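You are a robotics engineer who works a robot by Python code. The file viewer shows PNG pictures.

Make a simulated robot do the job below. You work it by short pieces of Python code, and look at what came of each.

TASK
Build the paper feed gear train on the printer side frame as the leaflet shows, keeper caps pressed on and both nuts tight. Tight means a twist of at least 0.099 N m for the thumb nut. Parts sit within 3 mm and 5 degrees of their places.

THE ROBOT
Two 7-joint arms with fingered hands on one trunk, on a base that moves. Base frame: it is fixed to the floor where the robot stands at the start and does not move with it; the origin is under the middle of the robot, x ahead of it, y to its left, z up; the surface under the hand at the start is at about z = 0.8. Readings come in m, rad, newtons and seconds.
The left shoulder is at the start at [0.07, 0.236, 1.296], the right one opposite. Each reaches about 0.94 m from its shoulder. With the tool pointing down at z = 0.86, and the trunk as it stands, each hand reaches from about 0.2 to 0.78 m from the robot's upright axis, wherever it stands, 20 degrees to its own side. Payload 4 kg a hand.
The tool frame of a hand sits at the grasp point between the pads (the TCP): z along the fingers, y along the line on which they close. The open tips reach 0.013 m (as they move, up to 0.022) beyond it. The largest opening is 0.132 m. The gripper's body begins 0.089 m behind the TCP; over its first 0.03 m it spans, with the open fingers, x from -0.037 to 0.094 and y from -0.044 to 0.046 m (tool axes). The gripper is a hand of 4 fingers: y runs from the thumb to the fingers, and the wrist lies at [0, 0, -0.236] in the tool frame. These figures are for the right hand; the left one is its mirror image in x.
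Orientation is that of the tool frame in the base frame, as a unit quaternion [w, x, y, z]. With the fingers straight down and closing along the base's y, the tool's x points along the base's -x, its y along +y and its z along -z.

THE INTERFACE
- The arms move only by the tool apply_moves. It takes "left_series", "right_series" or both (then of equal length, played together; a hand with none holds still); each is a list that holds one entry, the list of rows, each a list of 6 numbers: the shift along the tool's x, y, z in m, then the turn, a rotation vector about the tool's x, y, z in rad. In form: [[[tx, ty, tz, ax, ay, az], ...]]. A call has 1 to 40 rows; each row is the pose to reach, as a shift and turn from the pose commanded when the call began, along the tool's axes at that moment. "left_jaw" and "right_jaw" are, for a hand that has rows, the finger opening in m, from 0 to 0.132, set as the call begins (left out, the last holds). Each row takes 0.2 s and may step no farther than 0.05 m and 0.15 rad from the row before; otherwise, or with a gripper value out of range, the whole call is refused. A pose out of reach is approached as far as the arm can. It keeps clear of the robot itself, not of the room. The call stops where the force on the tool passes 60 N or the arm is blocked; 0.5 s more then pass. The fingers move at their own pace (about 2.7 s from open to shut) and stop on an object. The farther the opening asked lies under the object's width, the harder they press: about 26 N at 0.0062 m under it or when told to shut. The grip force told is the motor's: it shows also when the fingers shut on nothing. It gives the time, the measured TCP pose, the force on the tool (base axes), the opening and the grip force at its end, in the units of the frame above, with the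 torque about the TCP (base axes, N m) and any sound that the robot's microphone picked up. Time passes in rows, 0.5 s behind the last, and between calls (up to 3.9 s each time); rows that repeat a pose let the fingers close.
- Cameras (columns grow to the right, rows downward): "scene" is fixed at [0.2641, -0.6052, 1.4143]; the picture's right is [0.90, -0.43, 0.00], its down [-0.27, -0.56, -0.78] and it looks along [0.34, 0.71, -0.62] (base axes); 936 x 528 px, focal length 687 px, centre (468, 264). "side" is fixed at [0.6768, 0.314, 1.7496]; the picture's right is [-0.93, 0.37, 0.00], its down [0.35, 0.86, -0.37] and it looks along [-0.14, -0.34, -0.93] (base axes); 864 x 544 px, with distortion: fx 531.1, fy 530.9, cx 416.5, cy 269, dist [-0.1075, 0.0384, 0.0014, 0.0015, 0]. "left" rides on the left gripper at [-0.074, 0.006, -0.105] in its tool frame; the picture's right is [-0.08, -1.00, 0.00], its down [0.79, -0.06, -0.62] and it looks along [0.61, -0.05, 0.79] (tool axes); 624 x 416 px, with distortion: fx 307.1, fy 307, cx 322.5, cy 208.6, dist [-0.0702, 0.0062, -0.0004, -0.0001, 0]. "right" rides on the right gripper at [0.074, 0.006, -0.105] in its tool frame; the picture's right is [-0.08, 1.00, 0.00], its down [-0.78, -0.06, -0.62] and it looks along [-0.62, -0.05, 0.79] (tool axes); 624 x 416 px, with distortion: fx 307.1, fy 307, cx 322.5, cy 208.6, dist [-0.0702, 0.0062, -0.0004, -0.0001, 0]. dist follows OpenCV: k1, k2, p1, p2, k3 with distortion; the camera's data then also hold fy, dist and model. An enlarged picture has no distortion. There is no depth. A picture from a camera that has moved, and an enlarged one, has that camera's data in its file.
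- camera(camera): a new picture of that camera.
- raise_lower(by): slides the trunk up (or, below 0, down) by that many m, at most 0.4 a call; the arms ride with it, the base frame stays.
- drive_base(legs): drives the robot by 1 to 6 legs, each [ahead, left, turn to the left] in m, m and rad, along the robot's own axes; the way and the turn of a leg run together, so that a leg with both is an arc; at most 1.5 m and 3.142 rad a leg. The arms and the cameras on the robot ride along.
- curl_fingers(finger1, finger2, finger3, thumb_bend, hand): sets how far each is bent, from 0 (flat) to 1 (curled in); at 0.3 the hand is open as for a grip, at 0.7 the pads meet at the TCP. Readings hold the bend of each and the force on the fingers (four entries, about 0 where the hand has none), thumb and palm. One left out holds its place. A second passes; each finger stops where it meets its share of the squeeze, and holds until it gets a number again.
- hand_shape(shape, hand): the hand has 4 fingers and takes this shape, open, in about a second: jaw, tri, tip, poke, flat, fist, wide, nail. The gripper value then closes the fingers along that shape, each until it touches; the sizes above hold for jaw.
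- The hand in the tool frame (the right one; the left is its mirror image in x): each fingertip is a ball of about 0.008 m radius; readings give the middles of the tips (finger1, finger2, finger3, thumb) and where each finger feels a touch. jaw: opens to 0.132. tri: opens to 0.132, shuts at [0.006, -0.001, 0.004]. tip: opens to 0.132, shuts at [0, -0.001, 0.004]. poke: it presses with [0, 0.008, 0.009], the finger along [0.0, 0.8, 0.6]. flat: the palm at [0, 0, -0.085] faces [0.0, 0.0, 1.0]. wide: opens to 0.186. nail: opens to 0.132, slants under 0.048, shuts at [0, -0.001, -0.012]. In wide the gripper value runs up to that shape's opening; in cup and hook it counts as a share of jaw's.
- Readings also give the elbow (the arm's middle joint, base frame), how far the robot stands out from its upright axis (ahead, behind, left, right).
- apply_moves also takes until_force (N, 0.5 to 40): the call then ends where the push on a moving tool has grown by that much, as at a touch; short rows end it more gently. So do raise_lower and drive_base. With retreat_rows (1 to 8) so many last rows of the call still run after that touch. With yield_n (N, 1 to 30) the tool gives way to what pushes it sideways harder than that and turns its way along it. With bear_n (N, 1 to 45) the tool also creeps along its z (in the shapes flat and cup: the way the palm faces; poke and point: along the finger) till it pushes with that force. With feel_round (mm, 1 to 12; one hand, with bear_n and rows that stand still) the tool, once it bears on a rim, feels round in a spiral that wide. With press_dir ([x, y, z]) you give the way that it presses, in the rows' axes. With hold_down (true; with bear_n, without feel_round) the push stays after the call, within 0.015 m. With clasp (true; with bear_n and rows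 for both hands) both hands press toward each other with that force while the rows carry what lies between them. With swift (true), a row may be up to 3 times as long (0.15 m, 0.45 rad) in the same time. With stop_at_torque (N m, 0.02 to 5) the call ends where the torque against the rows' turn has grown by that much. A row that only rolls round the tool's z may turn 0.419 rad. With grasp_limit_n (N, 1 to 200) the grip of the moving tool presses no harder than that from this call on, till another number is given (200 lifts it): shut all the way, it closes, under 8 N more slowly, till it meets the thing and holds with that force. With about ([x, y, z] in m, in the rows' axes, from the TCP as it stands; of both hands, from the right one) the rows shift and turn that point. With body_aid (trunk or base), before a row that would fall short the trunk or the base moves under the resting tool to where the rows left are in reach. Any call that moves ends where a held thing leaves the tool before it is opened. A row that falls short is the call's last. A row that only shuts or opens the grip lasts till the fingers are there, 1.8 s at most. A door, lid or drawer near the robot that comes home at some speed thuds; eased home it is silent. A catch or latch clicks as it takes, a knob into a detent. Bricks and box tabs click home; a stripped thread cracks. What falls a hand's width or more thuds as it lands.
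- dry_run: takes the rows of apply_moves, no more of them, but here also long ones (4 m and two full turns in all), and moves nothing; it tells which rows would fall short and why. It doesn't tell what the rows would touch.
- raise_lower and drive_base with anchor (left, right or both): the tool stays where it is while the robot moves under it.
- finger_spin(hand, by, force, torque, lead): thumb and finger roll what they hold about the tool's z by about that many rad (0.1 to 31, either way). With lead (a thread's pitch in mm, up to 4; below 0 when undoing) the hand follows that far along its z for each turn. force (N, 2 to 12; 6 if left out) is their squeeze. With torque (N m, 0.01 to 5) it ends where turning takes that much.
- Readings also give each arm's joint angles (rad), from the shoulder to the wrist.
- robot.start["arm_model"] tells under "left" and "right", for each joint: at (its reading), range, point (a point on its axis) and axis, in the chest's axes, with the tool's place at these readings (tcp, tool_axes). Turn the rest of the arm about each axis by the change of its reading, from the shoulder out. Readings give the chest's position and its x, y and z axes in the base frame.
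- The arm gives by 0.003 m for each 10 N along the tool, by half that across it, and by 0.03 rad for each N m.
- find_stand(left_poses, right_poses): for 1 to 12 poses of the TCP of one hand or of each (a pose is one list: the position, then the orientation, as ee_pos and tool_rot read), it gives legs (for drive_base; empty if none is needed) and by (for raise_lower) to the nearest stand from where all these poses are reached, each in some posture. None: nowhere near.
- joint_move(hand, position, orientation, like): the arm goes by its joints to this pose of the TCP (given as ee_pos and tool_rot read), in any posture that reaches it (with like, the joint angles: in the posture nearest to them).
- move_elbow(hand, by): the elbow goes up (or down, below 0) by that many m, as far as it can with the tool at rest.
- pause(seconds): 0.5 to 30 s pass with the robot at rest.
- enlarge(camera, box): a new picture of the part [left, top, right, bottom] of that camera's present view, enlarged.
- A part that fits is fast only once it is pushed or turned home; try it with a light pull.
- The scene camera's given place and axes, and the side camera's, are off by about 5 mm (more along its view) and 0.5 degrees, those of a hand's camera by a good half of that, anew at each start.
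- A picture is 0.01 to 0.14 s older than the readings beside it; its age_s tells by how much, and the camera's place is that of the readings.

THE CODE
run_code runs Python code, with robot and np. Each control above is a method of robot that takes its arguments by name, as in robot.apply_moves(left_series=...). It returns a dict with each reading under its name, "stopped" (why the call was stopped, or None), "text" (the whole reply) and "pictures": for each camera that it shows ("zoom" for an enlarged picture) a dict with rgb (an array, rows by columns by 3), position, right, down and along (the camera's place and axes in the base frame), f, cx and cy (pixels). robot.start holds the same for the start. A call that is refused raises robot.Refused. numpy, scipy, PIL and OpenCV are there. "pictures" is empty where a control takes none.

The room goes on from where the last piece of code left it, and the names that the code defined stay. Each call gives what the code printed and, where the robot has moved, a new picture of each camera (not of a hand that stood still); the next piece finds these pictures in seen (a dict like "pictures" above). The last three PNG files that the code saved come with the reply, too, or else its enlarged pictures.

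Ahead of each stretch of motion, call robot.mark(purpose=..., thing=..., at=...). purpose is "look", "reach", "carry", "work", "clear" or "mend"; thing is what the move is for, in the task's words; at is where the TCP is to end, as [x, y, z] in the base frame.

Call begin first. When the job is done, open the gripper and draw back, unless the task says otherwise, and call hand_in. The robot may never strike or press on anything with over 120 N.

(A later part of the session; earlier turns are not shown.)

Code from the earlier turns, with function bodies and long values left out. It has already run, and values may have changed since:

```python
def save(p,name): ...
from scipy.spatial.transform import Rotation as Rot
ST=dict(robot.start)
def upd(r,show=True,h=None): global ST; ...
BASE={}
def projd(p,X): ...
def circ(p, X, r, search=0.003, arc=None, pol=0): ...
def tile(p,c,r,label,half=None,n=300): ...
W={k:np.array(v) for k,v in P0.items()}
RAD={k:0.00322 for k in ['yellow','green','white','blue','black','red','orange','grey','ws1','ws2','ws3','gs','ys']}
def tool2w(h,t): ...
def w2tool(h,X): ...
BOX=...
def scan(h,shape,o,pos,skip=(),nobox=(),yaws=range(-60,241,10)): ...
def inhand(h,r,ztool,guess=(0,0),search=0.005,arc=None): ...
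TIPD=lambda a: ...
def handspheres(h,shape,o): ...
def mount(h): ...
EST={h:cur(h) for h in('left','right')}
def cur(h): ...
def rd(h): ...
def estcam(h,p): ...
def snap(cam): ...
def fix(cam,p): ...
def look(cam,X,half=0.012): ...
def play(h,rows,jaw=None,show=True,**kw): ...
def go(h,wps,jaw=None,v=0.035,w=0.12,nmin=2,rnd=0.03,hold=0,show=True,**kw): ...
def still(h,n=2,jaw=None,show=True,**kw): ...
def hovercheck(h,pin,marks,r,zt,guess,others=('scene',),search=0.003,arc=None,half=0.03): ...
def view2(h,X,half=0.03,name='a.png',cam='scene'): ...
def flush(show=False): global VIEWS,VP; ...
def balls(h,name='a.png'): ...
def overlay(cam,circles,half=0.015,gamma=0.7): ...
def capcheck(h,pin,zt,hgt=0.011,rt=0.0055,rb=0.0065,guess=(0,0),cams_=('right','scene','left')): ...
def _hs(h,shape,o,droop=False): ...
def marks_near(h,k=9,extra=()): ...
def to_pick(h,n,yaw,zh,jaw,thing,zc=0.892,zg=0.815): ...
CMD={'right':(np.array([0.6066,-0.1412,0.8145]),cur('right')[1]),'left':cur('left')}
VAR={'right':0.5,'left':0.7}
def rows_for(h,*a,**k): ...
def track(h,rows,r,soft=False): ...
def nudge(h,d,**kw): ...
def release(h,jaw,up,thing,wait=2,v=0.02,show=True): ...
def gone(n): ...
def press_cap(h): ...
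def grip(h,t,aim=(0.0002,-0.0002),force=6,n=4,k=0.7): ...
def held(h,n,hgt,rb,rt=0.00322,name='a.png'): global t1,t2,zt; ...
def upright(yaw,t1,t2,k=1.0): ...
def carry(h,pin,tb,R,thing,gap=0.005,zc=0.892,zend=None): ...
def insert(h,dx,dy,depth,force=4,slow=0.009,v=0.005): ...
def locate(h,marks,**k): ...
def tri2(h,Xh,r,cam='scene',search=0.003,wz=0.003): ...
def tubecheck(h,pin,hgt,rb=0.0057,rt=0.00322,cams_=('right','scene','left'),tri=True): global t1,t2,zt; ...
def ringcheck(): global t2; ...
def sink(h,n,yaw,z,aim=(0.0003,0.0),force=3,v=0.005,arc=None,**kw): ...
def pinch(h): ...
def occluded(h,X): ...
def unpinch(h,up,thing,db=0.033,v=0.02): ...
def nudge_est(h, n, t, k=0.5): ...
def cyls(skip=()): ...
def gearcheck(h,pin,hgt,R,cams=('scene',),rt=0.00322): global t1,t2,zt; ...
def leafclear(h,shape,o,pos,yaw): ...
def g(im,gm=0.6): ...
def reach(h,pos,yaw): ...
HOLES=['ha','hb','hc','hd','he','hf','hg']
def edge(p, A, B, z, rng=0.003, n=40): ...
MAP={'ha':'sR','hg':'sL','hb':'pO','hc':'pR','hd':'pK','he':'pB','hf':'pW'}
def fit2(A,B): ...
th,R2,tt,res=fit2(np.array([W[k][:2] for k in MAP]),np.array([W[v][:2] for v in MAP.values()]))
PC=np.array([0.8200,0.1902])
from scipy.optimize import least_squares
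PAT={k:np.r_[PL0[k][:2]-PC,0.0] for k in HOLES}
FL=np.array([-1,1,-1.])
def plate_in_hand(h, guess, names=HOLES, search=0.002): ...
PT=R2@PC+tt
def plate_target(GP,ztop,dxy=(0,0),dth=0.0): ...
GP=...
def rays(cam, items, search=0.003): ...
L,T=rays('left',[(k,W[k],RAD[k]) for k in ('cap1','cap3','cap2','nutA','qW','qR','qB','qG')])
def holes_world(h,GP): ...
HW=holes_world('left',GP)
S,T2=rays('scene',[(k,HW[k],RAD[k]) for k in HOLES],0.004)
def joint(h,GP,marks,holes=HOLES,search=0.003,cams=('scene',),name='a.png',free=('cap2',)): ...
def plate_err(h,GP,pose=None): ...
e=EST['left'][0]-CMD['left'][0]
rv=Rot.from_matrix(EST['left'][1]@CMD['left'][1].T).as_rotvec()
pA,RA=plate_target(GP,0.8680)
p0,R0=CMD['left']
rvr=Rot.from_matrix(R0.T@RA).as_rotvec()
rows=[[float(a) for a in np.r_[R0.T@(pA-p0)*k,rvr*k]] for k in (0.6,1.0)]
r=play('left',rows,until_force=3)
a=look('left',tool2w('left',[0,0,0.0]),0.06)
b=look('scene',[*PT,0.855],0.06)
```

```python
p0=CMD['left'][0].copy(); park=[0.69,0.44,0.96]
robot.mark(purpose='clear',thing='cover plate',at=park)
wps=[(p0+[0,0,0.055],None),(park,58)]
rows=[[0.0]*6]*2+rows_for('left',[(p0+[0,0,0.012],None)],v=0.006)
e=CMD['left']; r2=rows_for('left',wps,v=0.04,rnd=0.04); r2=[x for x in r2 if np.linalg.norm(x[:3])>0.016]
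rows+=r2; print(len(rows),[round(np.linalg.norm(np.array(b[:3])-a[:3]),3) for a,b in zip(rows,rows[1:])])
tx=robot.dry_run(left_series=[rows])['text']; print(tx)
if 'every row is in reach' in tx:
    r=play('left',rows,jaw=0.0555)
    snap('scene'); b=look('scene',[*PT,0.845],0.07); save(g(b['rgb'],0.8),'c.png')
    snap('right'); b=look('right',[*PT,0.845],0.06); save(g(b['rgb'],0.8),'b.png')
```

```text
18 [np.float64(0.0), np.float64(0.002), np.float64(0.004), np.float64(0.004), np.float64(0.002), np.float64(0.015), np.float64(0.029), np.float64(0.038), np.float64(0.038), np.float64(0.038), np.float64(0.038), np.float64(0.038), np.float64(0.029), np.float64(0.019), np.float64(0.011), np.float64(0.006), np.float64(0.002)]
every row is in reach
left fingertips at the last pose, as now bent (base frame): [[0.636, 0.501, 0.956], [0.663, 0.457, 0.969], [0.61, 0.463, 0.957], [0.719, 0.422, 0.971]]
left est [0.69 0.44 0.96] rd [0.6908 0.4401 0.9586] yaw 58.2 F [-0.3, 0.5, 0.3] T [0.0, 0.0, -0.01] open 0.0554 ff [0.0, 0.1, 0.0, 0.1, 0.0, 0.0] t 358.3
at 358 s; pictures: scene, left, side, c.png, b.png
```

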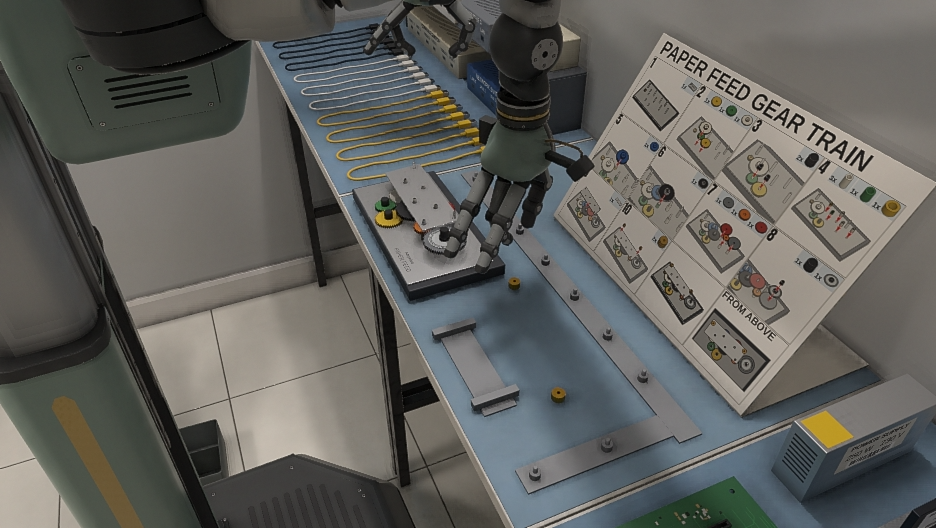

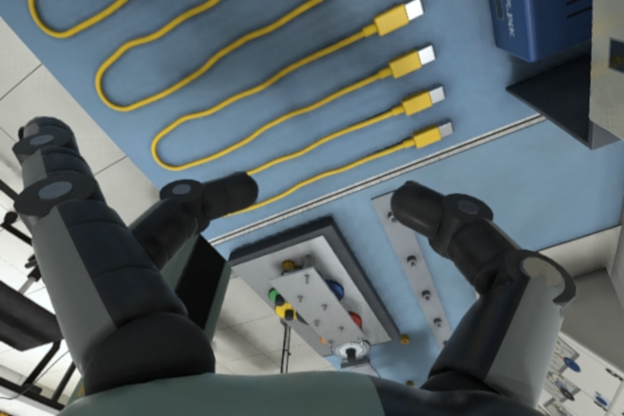

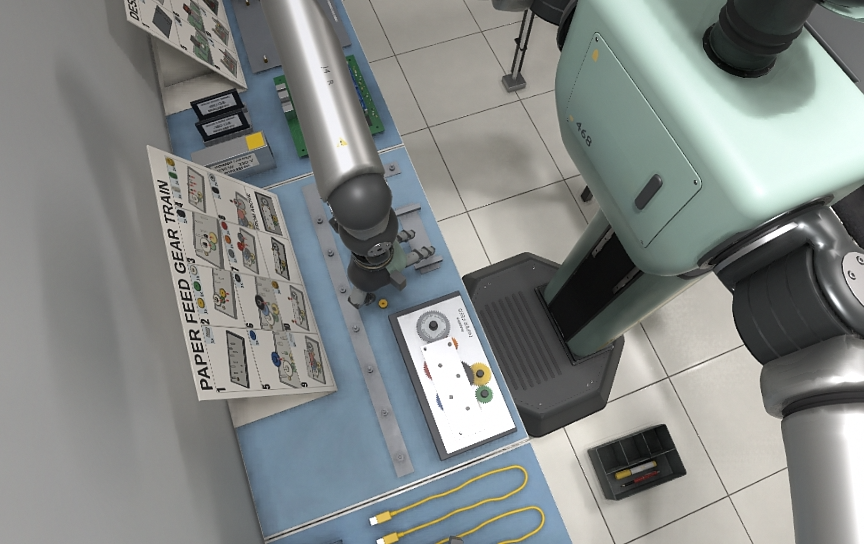

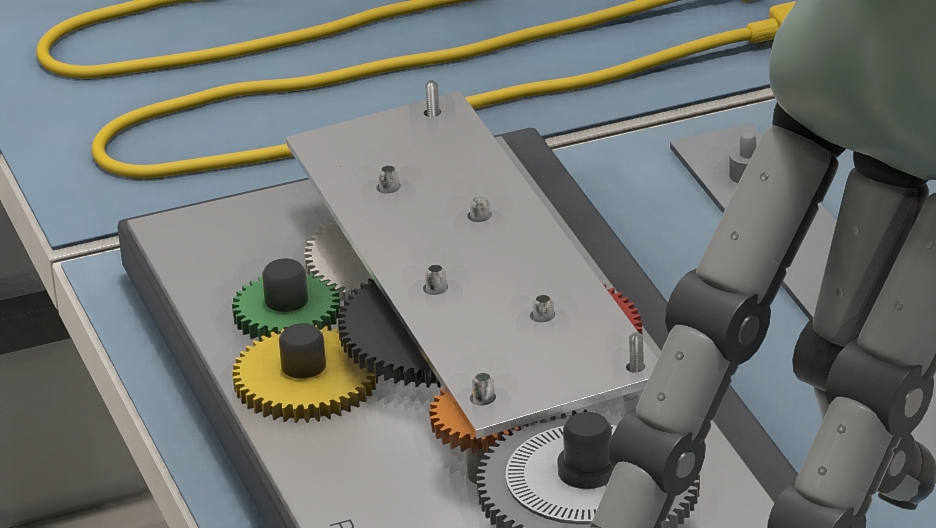

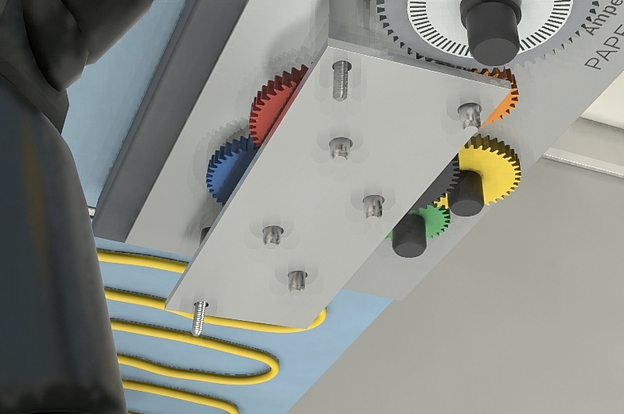

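```python
locate('right',marks_near('right'))
robot.mark(purpose='reach',thing='thumb nut',at=[float(W['nutA'][0]),float(W['nutA'][1]),0.815])
DROOP=True; scan('right','tip',0.028,[*W['nutA'][:2],0.815],skip=('nutA',),yaws=range(108,126,2))
go('right',[([W['nutA'][0],W['nutA'][1],0.834],116)],v=0.03)
t_,s,im=inhand('right',0.0022,w2tool('right',W['nutA'])[2],(0,0),0.004); print('nut',t_,s)
t3,s3,im3=inhand('right',0.0079,w2tool('right',W['nutA'])[2],t_[:2],0.002); print('nut',t3,s3)
save(np.hstack([im,im3]),'a.png')
```

```text
locate ['nutA', 'sR', 'pO', 'pR', 'pK', 'pB', 'pW'] pos [0.6216 0.0134 0.902 ] seen-aim mm [-0.4  0.1  1.4] rot [-2.5 -2.8 -0.2] gain 0.23
right tip 108:4rail2 110:6 112:8 114:10 116:11 118:9 120:7 122:6 124:5
right est [0.6221 0.0137 0.834 ] rd [0.6234 0.0133 0.8345] yaw 116.1 F [-0.6, -0.7, -0.6] T [-0.01, -0.03, -0.01] open 0.0274 ff [0.0, 0.1, 0.1, 0.0, 0.1, 0.1] t 360.0
nut [0.0006 0.0001 0.0227] 6.6172943115234375
nut [0.0006 0.0001 0.0227] 5.759089469909668
at 360 s; pictures: scene, right, side, a.png
```

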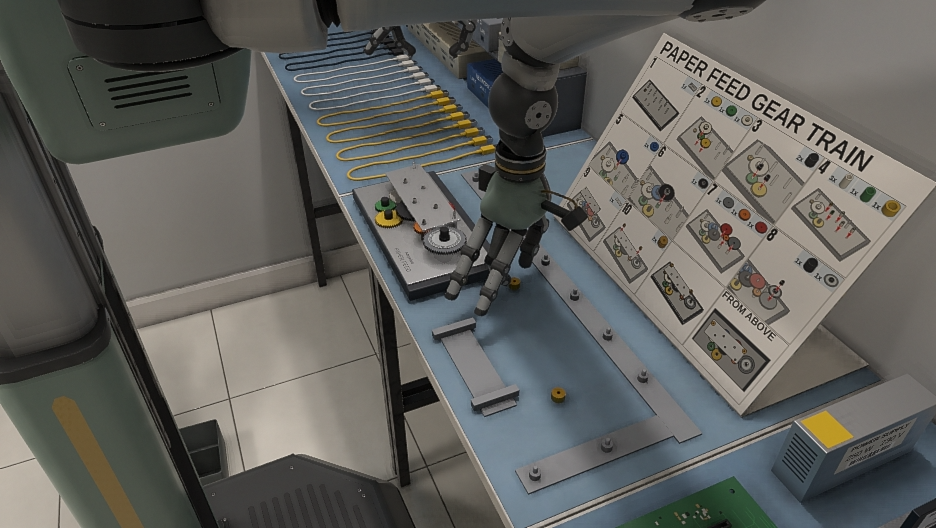

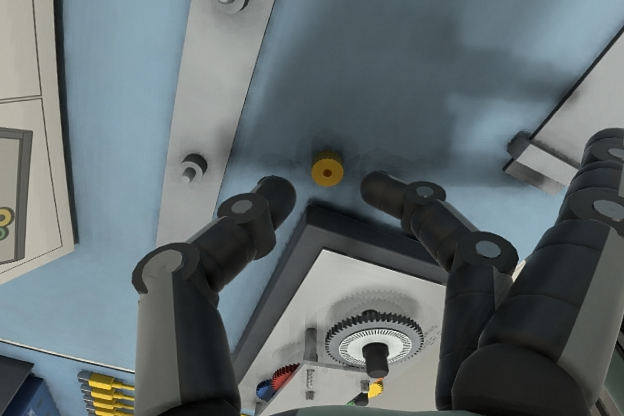

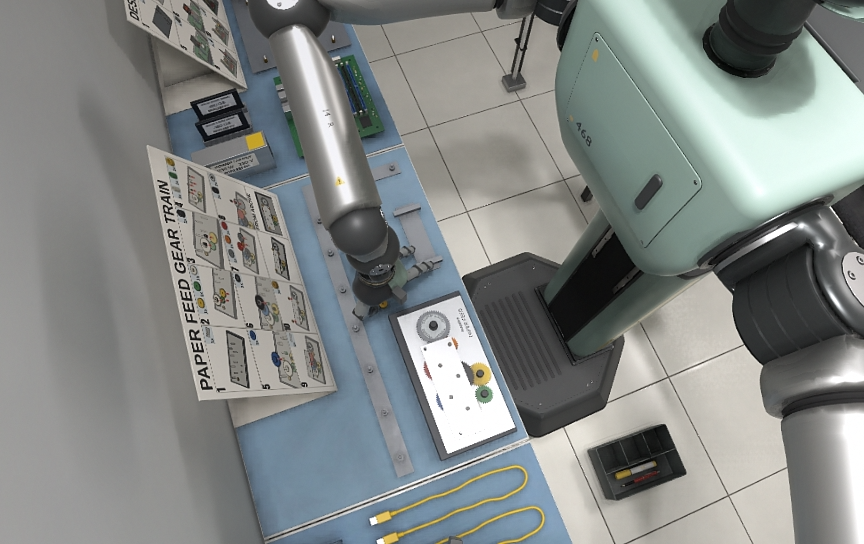

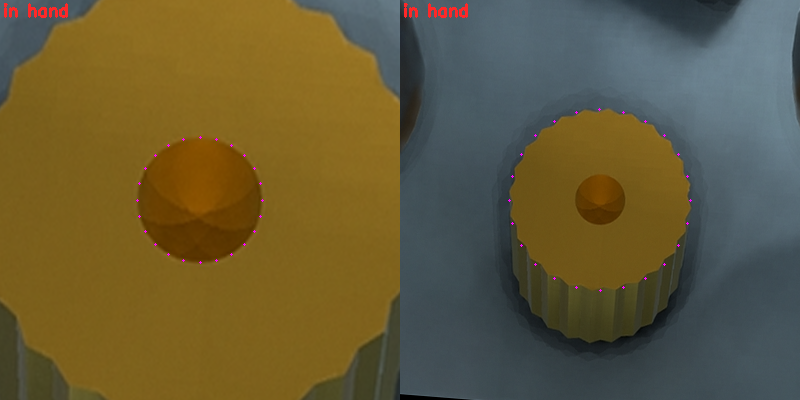

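```python
nudge_est('right','nutA',t_,0.5)
t=sink('right','nutA',116,0.8135,aim=(0.0,-0.0004),force=2.5,v=0.004)
print(ST['stopped'],ST['right_touch'],ST['right_finger forces'])
view2('right',W['nutA'],0.025,cam='scene')
```

```text
right est [0.6218 0.0135 0.8135] rd [0.6228 0.0123 0.8151] yaw 116.1 F [-0.7, -0.2, 1.3] T [0.02, -0.01, 0.02] open 0.0274 ff [0.0, 0.0, 0.1, 0.0, 0.9, 0.0] t 361.8
 (too few marks to locate)
nutA in tool [ 0.     -0.0004  0.0022] direct [0.0008 0.0002 0.0022] 7.4 tips [[0.0232, 0.1028, -0.0117], [0.0001, 0.0223, 0.0045], [-0.0228, 0.1028, -0.0123], [0.0, -0.0234, 0.0044]]
None [None, None, None, [-0.0014, -0.0254, 0.0151]] [0.0, 0.0, 0.1, 0.0, 0.9, 0.0]
at 362 s; pictures: scene, right, side, a.png
```

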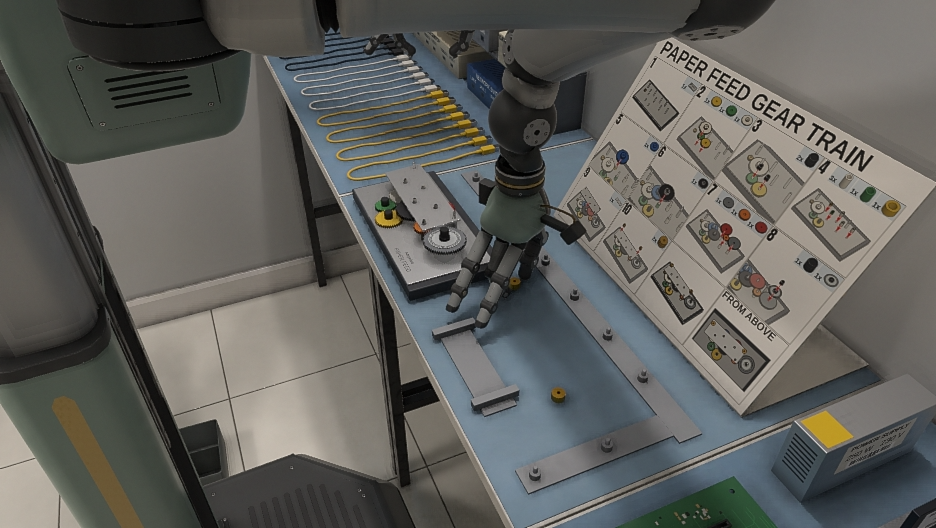

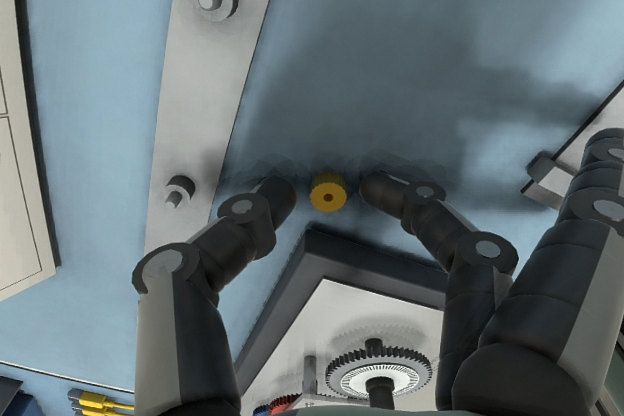

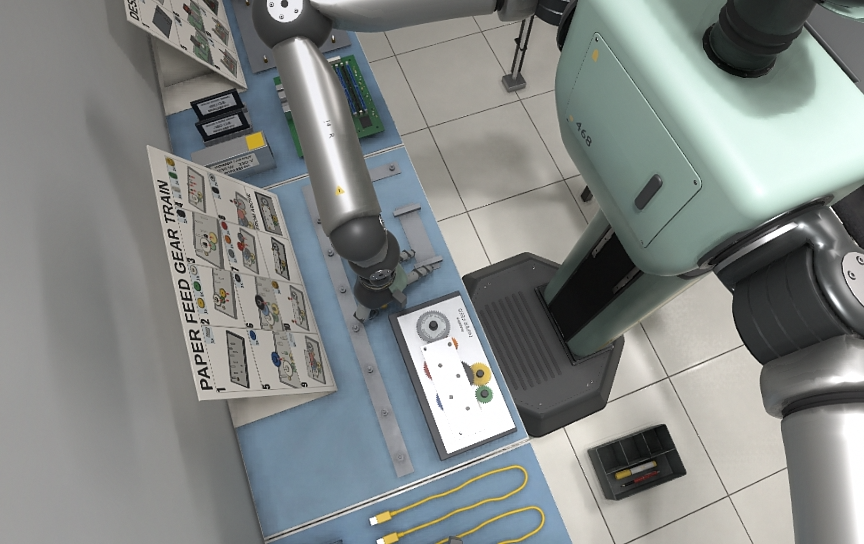

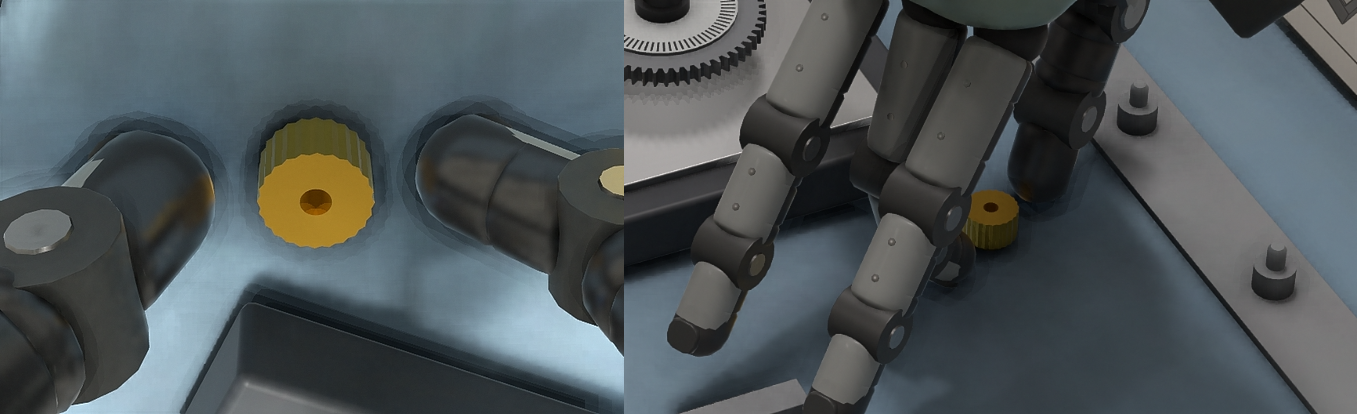

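```python
r=still('right',1,jaw=0.0,grasp_limit_n=6); print(r['right_fingertips'],r['right_touch'])
zt=0.0034
t1,s1,im1=inhand('right',0.0022,zt,(0,0),0.003); t2,s2,im2=inhand('right',0.0079,zt+0.012,t1[:2],0.0012,arc=[(120,240)]); print(t1,s1,t2,s2)
save(np.hstack([im1,im2,g(look('right',tool2w('right',t1),0.02)['rgb'][:400])]),'b.png')
BOX['cover']=((BOX['cover'][0]-PC)@R2.T+PT,0.852)
for s_ in ('sR','sL'): scan('right','tip',0.022,[*W[s_][:2],0.868],skip=(s_,),nobox=('cover',),yaws=range(0,181,15))
```

```text
right est [0.6218 0.0135 0.8135] rd [0.6229 0.0121 0.8151] yaw 116.1 F [-0.5, 0.4, 0.6] T [0.0, -0.02, 0.02] open 0.0105 ff [0.0, 5.5, 0.0, 0.0, 6.3, 0.0] t 363.3
[[0.0223, 0.0945, -0.0057], [-0.0005, 0.0133, 0.0049], [-0.0229, 0.0954, -0.006], [-0.0002, -0.0151, 0.0034]] [None, [0.0001, 0.0065, 0.0056], None, [0.0004, -0.0086, 0.0052]]
[-0.0005 -0.0001  0.0034] 8.089425086975098 [-0.0012  0.0005  0.0154] 4.736757278442383
right tip 0:8 15:2pK 30:6 45:1pK 60:8 75:8 90:9 105:8 120:7 135:4 150:5 165:8 180:8
right tip 0:17 15:22 30:26 45:25 60:23 75:23 90:22 105:15 120:12 135:7 150:8 165:10 180:6
at 363 s; pictures: scene, right, side, b.png
```

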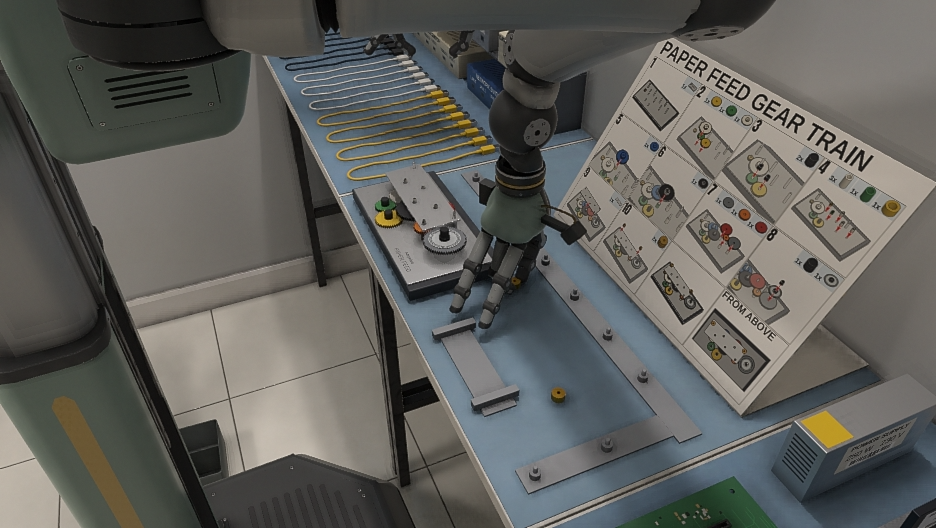

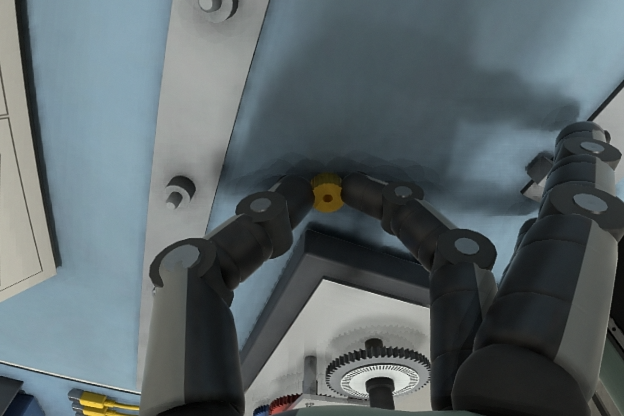

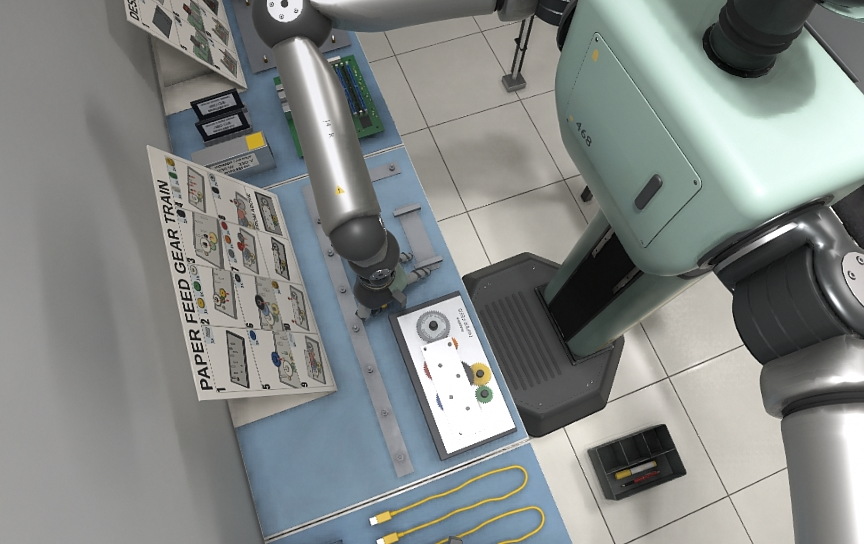

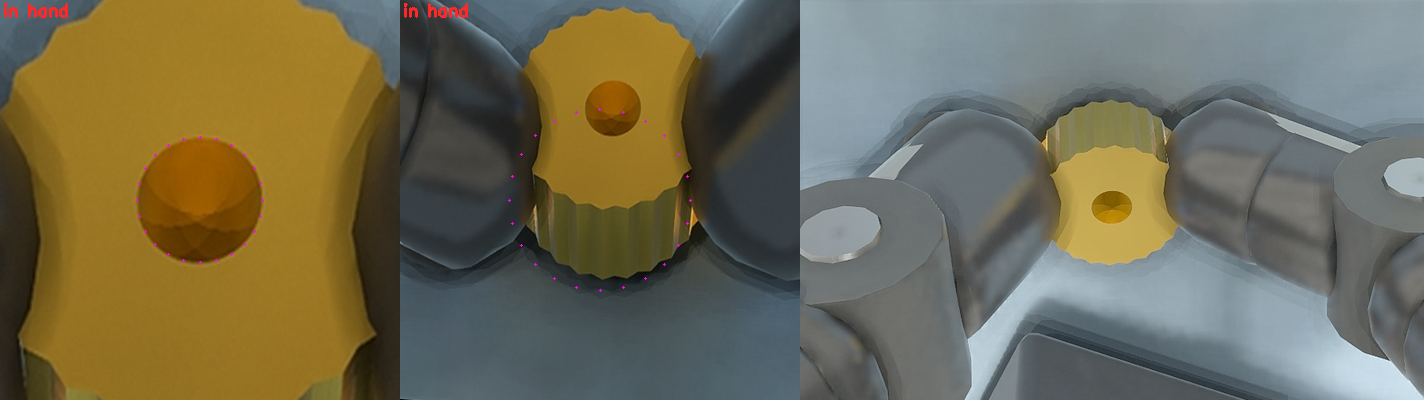

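```python
t2=t1+[0,0,0.012]; gone('nutA')
carry('right','sR',t2,92,'thumb nut',gap=0.004,zc=0.895,zend=0.872)
def nutcheck(h,pin,hgt=0.010):
    global t1,t2,zt
    locate(h,[n for n in marks_near(h,11) if n!=pin])
    t1,s1,im1=inhand(h,0.0022,zt,t1[:2],0.003)
    for cam in ('scene','left'):
        X,s=tri2(h,tool2w(h,t1),0.0022,cam,0.003); z=w2tool(h,X)[2]; print(cam,'triangulated z',round(z,4),'was',round(zt,4),'score',round(s,1),'-> top-pin',np.round((X-W[pin])*1000,2))
    t2,s2,im2=inhand(h,0.0079,zt+hgt,t1[:2],0.002,arc=[(120,240)])
    print('top',t1,round(s1,1),'bottom',t2,round(s2,1),'top-pin',np.round((tool2w(h,t1)-W[pin])*1000,2),'bottom-pin',np.round((tool2w(h,t2)-W[pin])*1000,2),'aim-seen',np.round((CMD[h][0]-EST[h][0])*1000,2))
    cs=[(tool2w(h,t1),0.0022),(W[pin],0.0011),(tool2w(h,t2),0.0079)]
    ims=[]
    for c in (h,'scene','left'):
        try: ims.append(overlay(c,cs,half=0.016))
        except Exception as ex: print(c,'no view')
    save(np.hstack(ims),'a.png')
locate('left',['pW','pB','pK','pR','pO','sL','mot','qR','qB'])
nutcheck('right','sR')
snap('scene'); save(g(look('scene',W['nutB']-[0,0,0.005],0.012)['rgb'],0.7),'b.png')
```

```text
right est [0.5872 0.13   0.8816] rd [0.5868 0.1293 0.882 ] yaw 92.1 F [-0.3, 0.0, 0.8] T [-0.01, 0.03, 0.03] open 0.0104 ff [0.0, 5.5, 0.0, 0.1, 5.7, 0.0] t 366.1
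 locate ['pW', 'pK', 'pO', 'sL', 'mot'] pos [0.6902 0.4397 0.9598] seen-aim mm [ 0.2 -0.3 -0.2] rot [-4.3 -4.8  4.2] gain 0.60
 locate ['pK', 'pB', 'pW', 'sL'] pos [0.587  0.1302 0.8814] seen-aim mm [-0.2  0.2 -0.1] rot [ 0.9 -2.5  2.7] gain 0.33
scene triangulated z 0.0025 was 0.0034 score 6.6 -> top-pin [-0.18 -0.47 16.78]
left triangulated z 0.0029 was 0.0034 score 7.3 -> top-pin [-0.12 -0.25 16.42]
top [-0.0004 -0.0002  0.0034] 8.4 bottom [-0.0011 -0.0005  0.0134] 7.5 top-pin [-0.15  0.15 15.88] bottom-pin [0.15 0.87 5.89] aim-seen [ 0.12 -0.13  0.08]
at 366 s; pictures: scene, right, side, a.png, b.png
```

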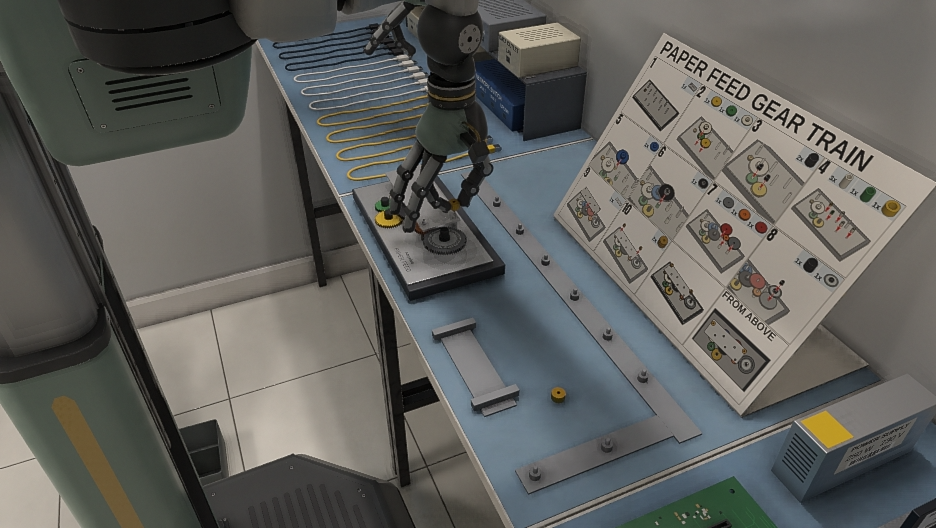

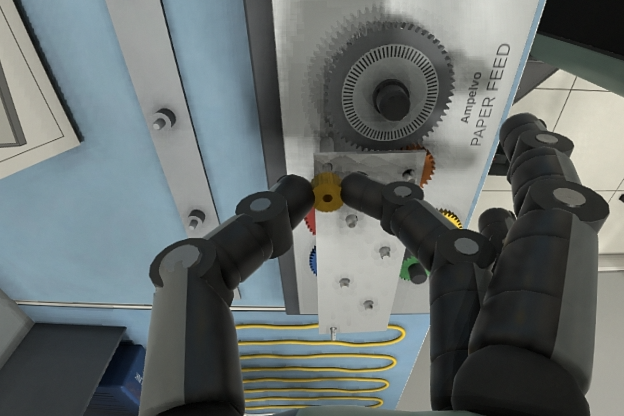

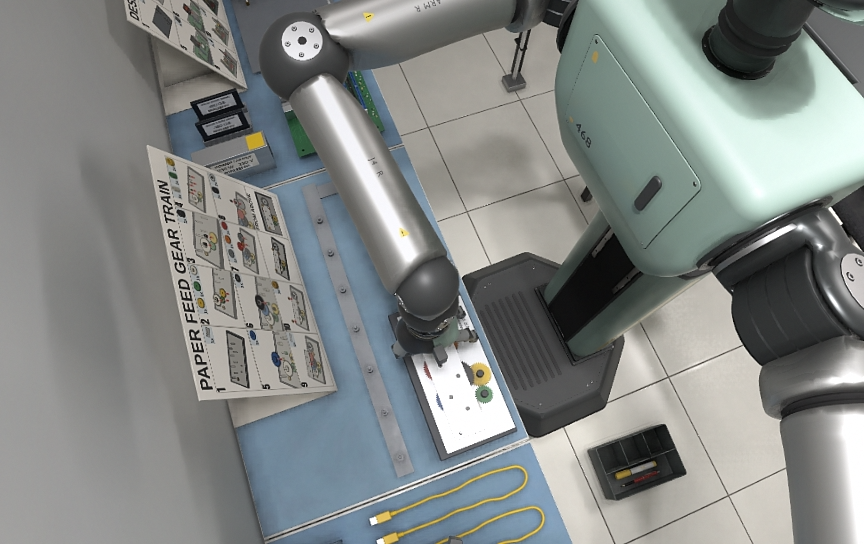

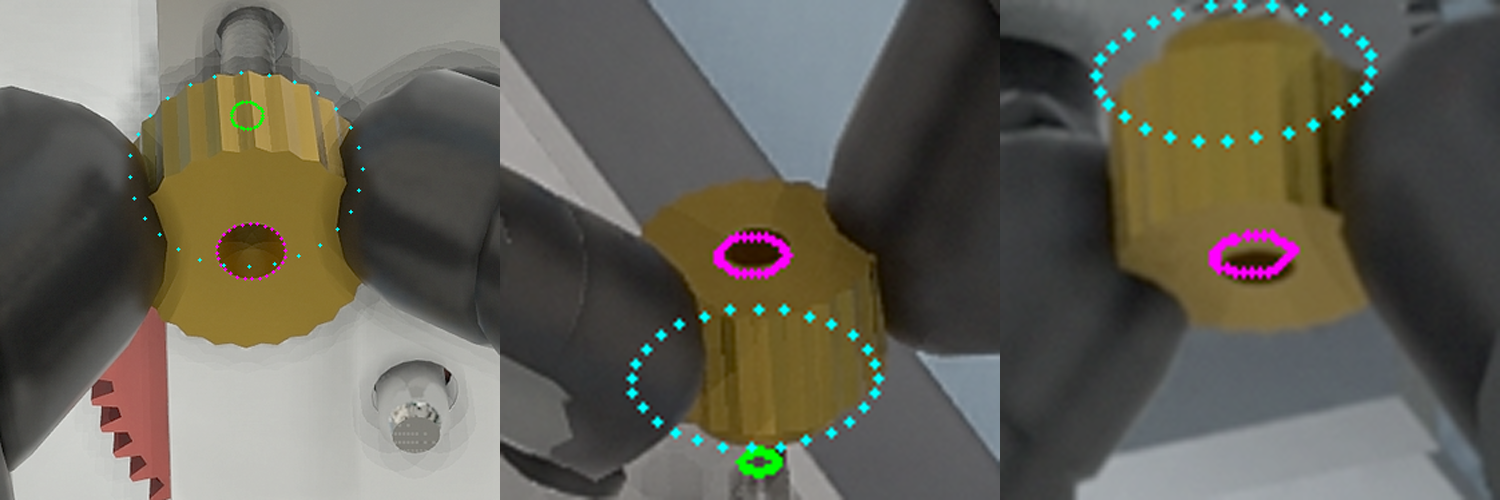

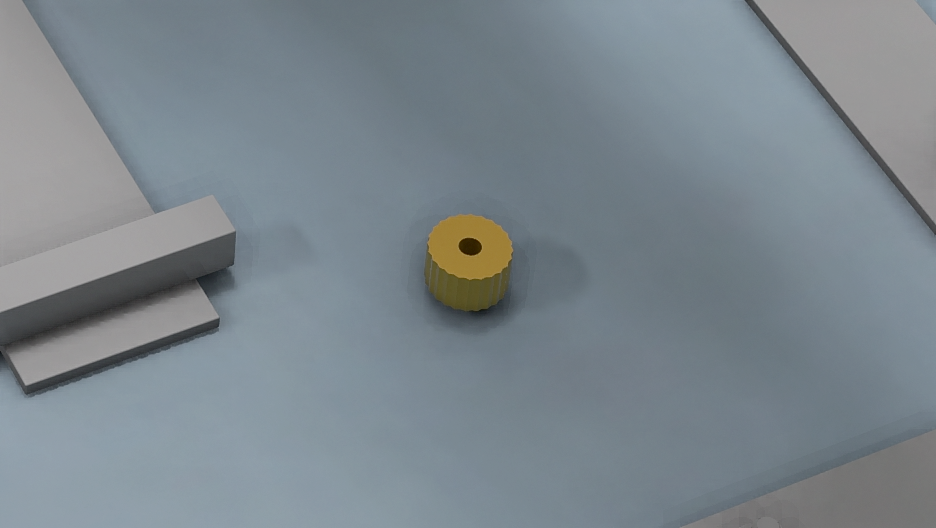

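```python
zt=0.0029; t1=np.array([-0.0001,-0.0002,zt])
r=nudge('right',[(0.0001,0.0002,-0.002),(0.0001,0.0002,-0.0115)],v=0.0012,rnd=0,until_force=2.5); print(r['stopped'],r['right_touch'])
nutcheck('right','sR',0.009)
```

```text
right est [0.5872 0.1303 0.87  ] rd [0.587  0.1293 0.8711] yaw 92.3 F [0.4, -0.7, 0.1] T [0.0, -0.03, -0.02] open 0.0104 ff [0.0, 5.9, 0.0, 0.0, 5.3, 0.0] t 368.5
None [None, [0.0006, 0.0071, 0.0047], None, [0.0005, -0.0079, 0.0038]]
 locate ['pK', 'pB', 'pW', 'sL'] pos [0.5872 0.1308 0.8709] seen-aim mm [-0.   0.5  0.9] rot [-0.5  0.4  3.8] gain 0.27
scene triangulated z 0.0029 was 0.0029 score 6.3 -> top-pin [-0.03  0.43  5.86]
left triangulated z 0.0031 was 0.0029 score 7.0 -> top-pin [-0.03  0.52  5.66]
top [-0.     -0.0001  0.0029] 7.9 bottom [-0.0001 -0.0003  0.0119] 7.8 top-pin [0.02 0.34 5.88] bottom-pin [ 0.26  0.37 -3.12] aim-seen [ 0.   -0.37 -0.67]
at 369 s; pictures: scene, right, side, a.png
```

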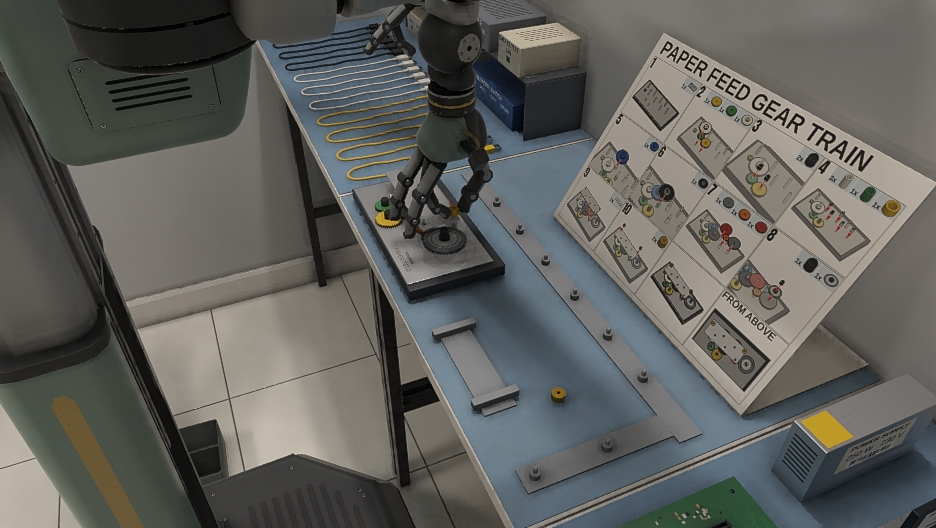

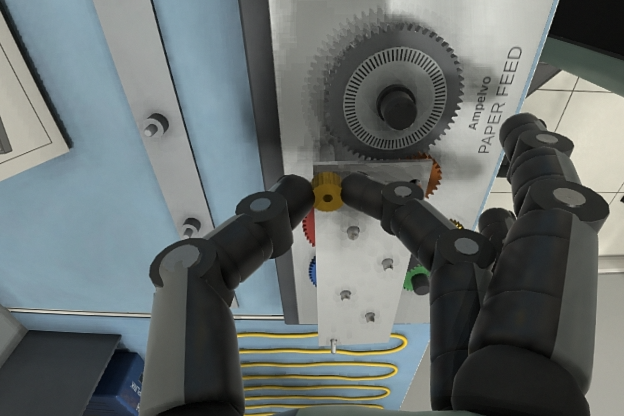

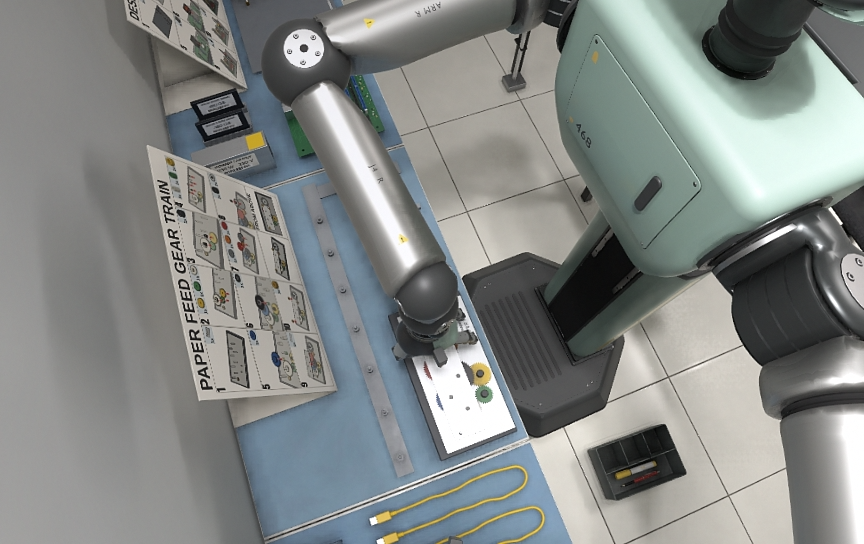

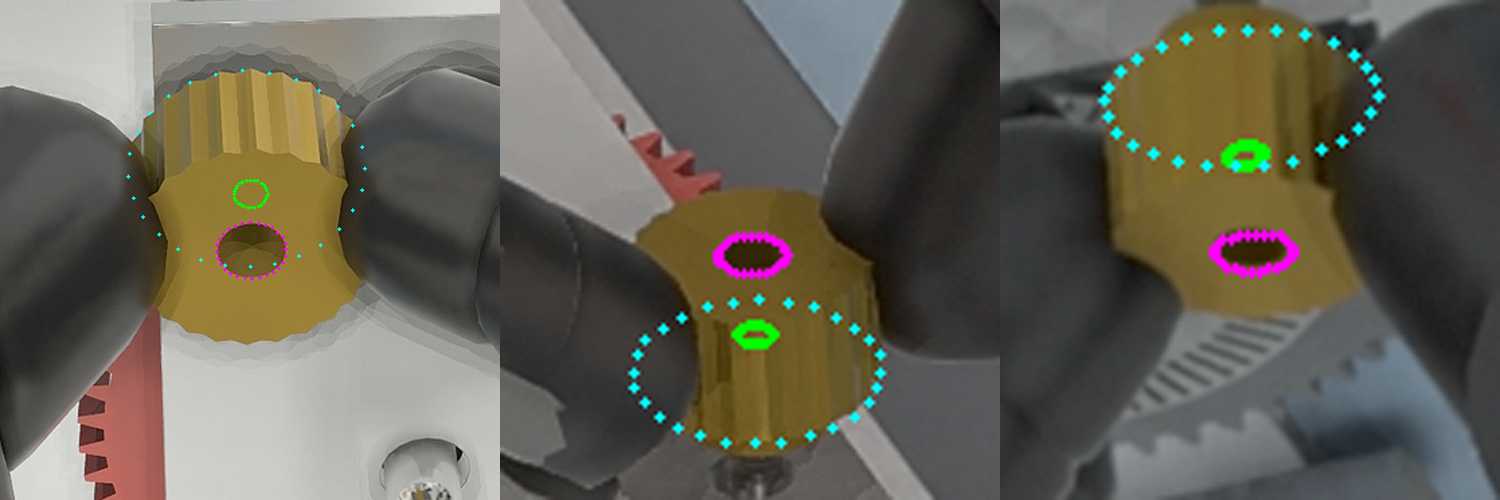

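```python
r=nudge('right',[(0,-0.0001,-0.0045)],v=0.0009,rnd=0,until_force=2.5); print(r['stopped'],r['right_touch'])
nutcheck('right','sR',0.009)
```

```text
right est [0.5872 0.1304 0.8683] rd [0.5877 0.1295 0.8683] yaw 92.1 F [-2.4, -0.4, 0.2] T [0.0, 0.04, -0.01] open 0.0104 ff [0.1, 7.1, 0.1, 0.0, 5.4, 0.0] t 370.3
  TEXT: ["stopped in row 6 (right hand): the force on the tool changed by as much as was asked; the commanded pose now lies on the row's line, as far along as the tool got"]
stopped in row 6 (right hand): the force on the tool changed by as much as was asked; the commanded pose now lies on the row's line, as far along as the tool got [None, [0.0, 0.0069, 0.0048], None, [-0.0005, -0.007, 0.0029]]
 locate ['pK', 'pB', 'pW', 'sL'] pos [0.5873 0.1305 0.8685] seen-aim mm [0.1 0.1 0.2] rot [0.4 0.1 1.2] gain 0.24
scene triangulated z 0.0024 was 0.0029 score 6.1 -> top-pin [-0.11 -0.12  3.96]
left triangulated z 0.0025 was 0.0029 score 7.0 -> top-pin [-0.06 -0.04  3.83]
top [-0.0003  0.0001  0.0029] 8.3 bottom [-0.0004  0.0001  0.0119] 7.7 top-pin [-0.11  0.28  3.41] bottom-pin [-0.11  0.46 -5.59] aim-seen [-0.08 -0.1  -0.15]
at 370 s; pictures: scene, side, a.png
```

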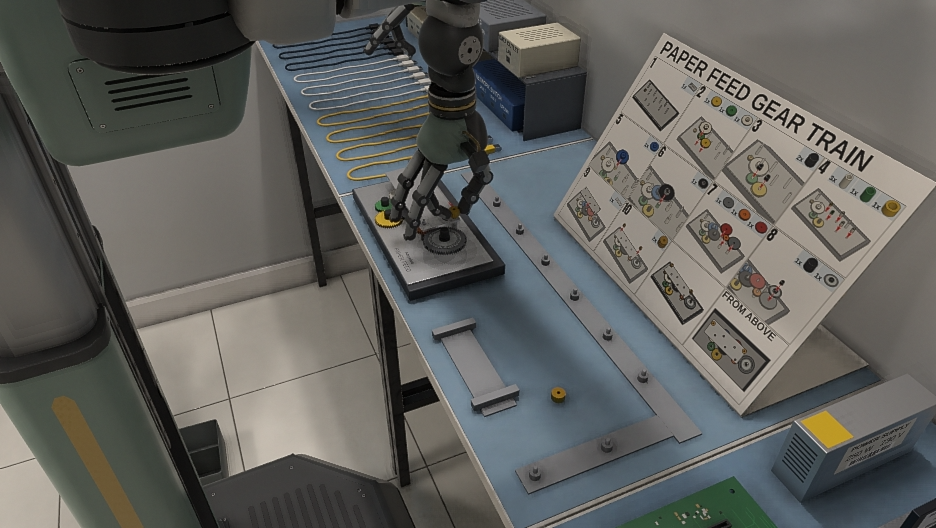

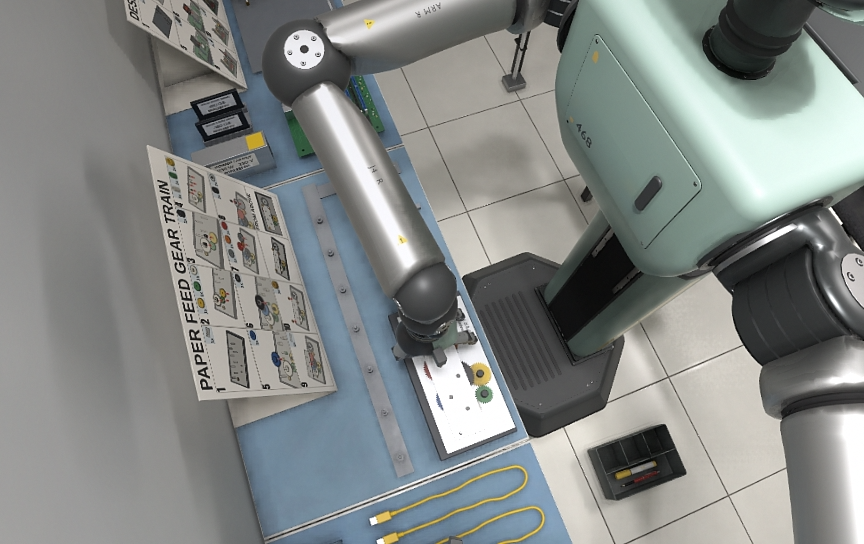

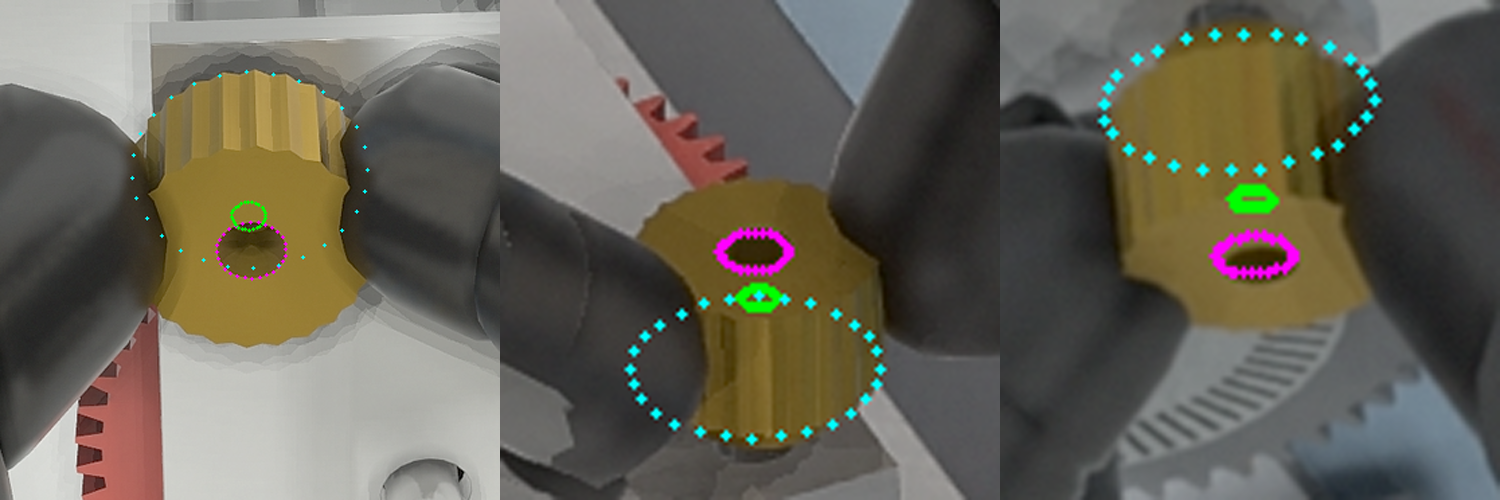

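```python
robot.mark(purpose='work',thing='thumb nut',at=[float(W['sR'][0]),float(W['sR'][1]),0.8665])
def spin(h,**k):
    z0=ST[h+'_ee_pos'][2]
    r=robot.finger_spin(hand=h,**k); upd(r,False)
    print([l[:400] for l in r['text'].split('\n') if l and not l.startswith(('left_','clock','trunk','robot x','stands','chest','left joints','right joints'))])
    return r
r=spin('right',by=18.0,force=7,torque=0.13,lead=0.7)
p,R=rd('right'); EST['right']=(p,R); CMD['right']=(p.copy(),R.copy()); VAR['right']=3
nutcheck('right','sR',0.009)
```

```text
['right_ee_pos: [0.577, 0.1211, 0.8689]', 'right_tool_rot: [-0.006, 0.916, -0.4, -0.013]', 'right_contact_force: [-1.8, -0.9, 1.4]', 'right_mean force: [-2.22, -1.65, -0.26]', 'right_ft_torque: [-0.03, 0.01, -0.06]', 'right_opening: 0.0853', 'right_gripper_force: 6.7', 'right_shape: tip', 'right_bend: [0.27, 0.48, 0.27, 0.44]', 'right_finger forces: [0.1, 1.9, 0.0, 0.0, 0.1, 0.0]', 'right_fingertips: [[0.0232, 0.0777, 0.0038], [0.0001, 0.045, 0.006], [-0.0238, 0.0767, 0.0045], [0.0002, -0.0392, 0.004]]', 'right_touch: [-, [0.0024, 0.0393, 0.0058], -, -]', 'right_joint angles: [1.705, 0.007, -2.107, 1.913, -0.993, -0.035, -0.466]', 'right_elbow: [0.6252, -0.1212, 1.3311]', 'fingers rolled: 15.01', 'strokes: 6', 'stopped: the grip shut on nothing']
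 locate ['pO', 'pR', 'pK', 'pB', 'pW'] pos [0.5783 0.1236 0.8688] seen-aim mm [ 1.3  2.5 -0.1] rot [1.6 1.2 5.8] gain 0.79
scene triangulated z 0.0009 was 0.0029 score 2.9 -> top-pin [-6.57 -6.77  5.69]
left triangulated z 0.0036 was 0.0029 score 4.0 -> top-pin [-9.35 -3.48  3.13]
top [-0.0017 -0.0022  0.0029] 2.8 bottom [-0.0012 -0.0016  0.0119] 4.0 top-pin [-8.62 -4.05  3.84] bottom-pin [-8.88 -4.6  -5.17] aim-seen [-0.28 -0.53  0.01]
at 466 s; pictures: scene, right, side, a.png
```

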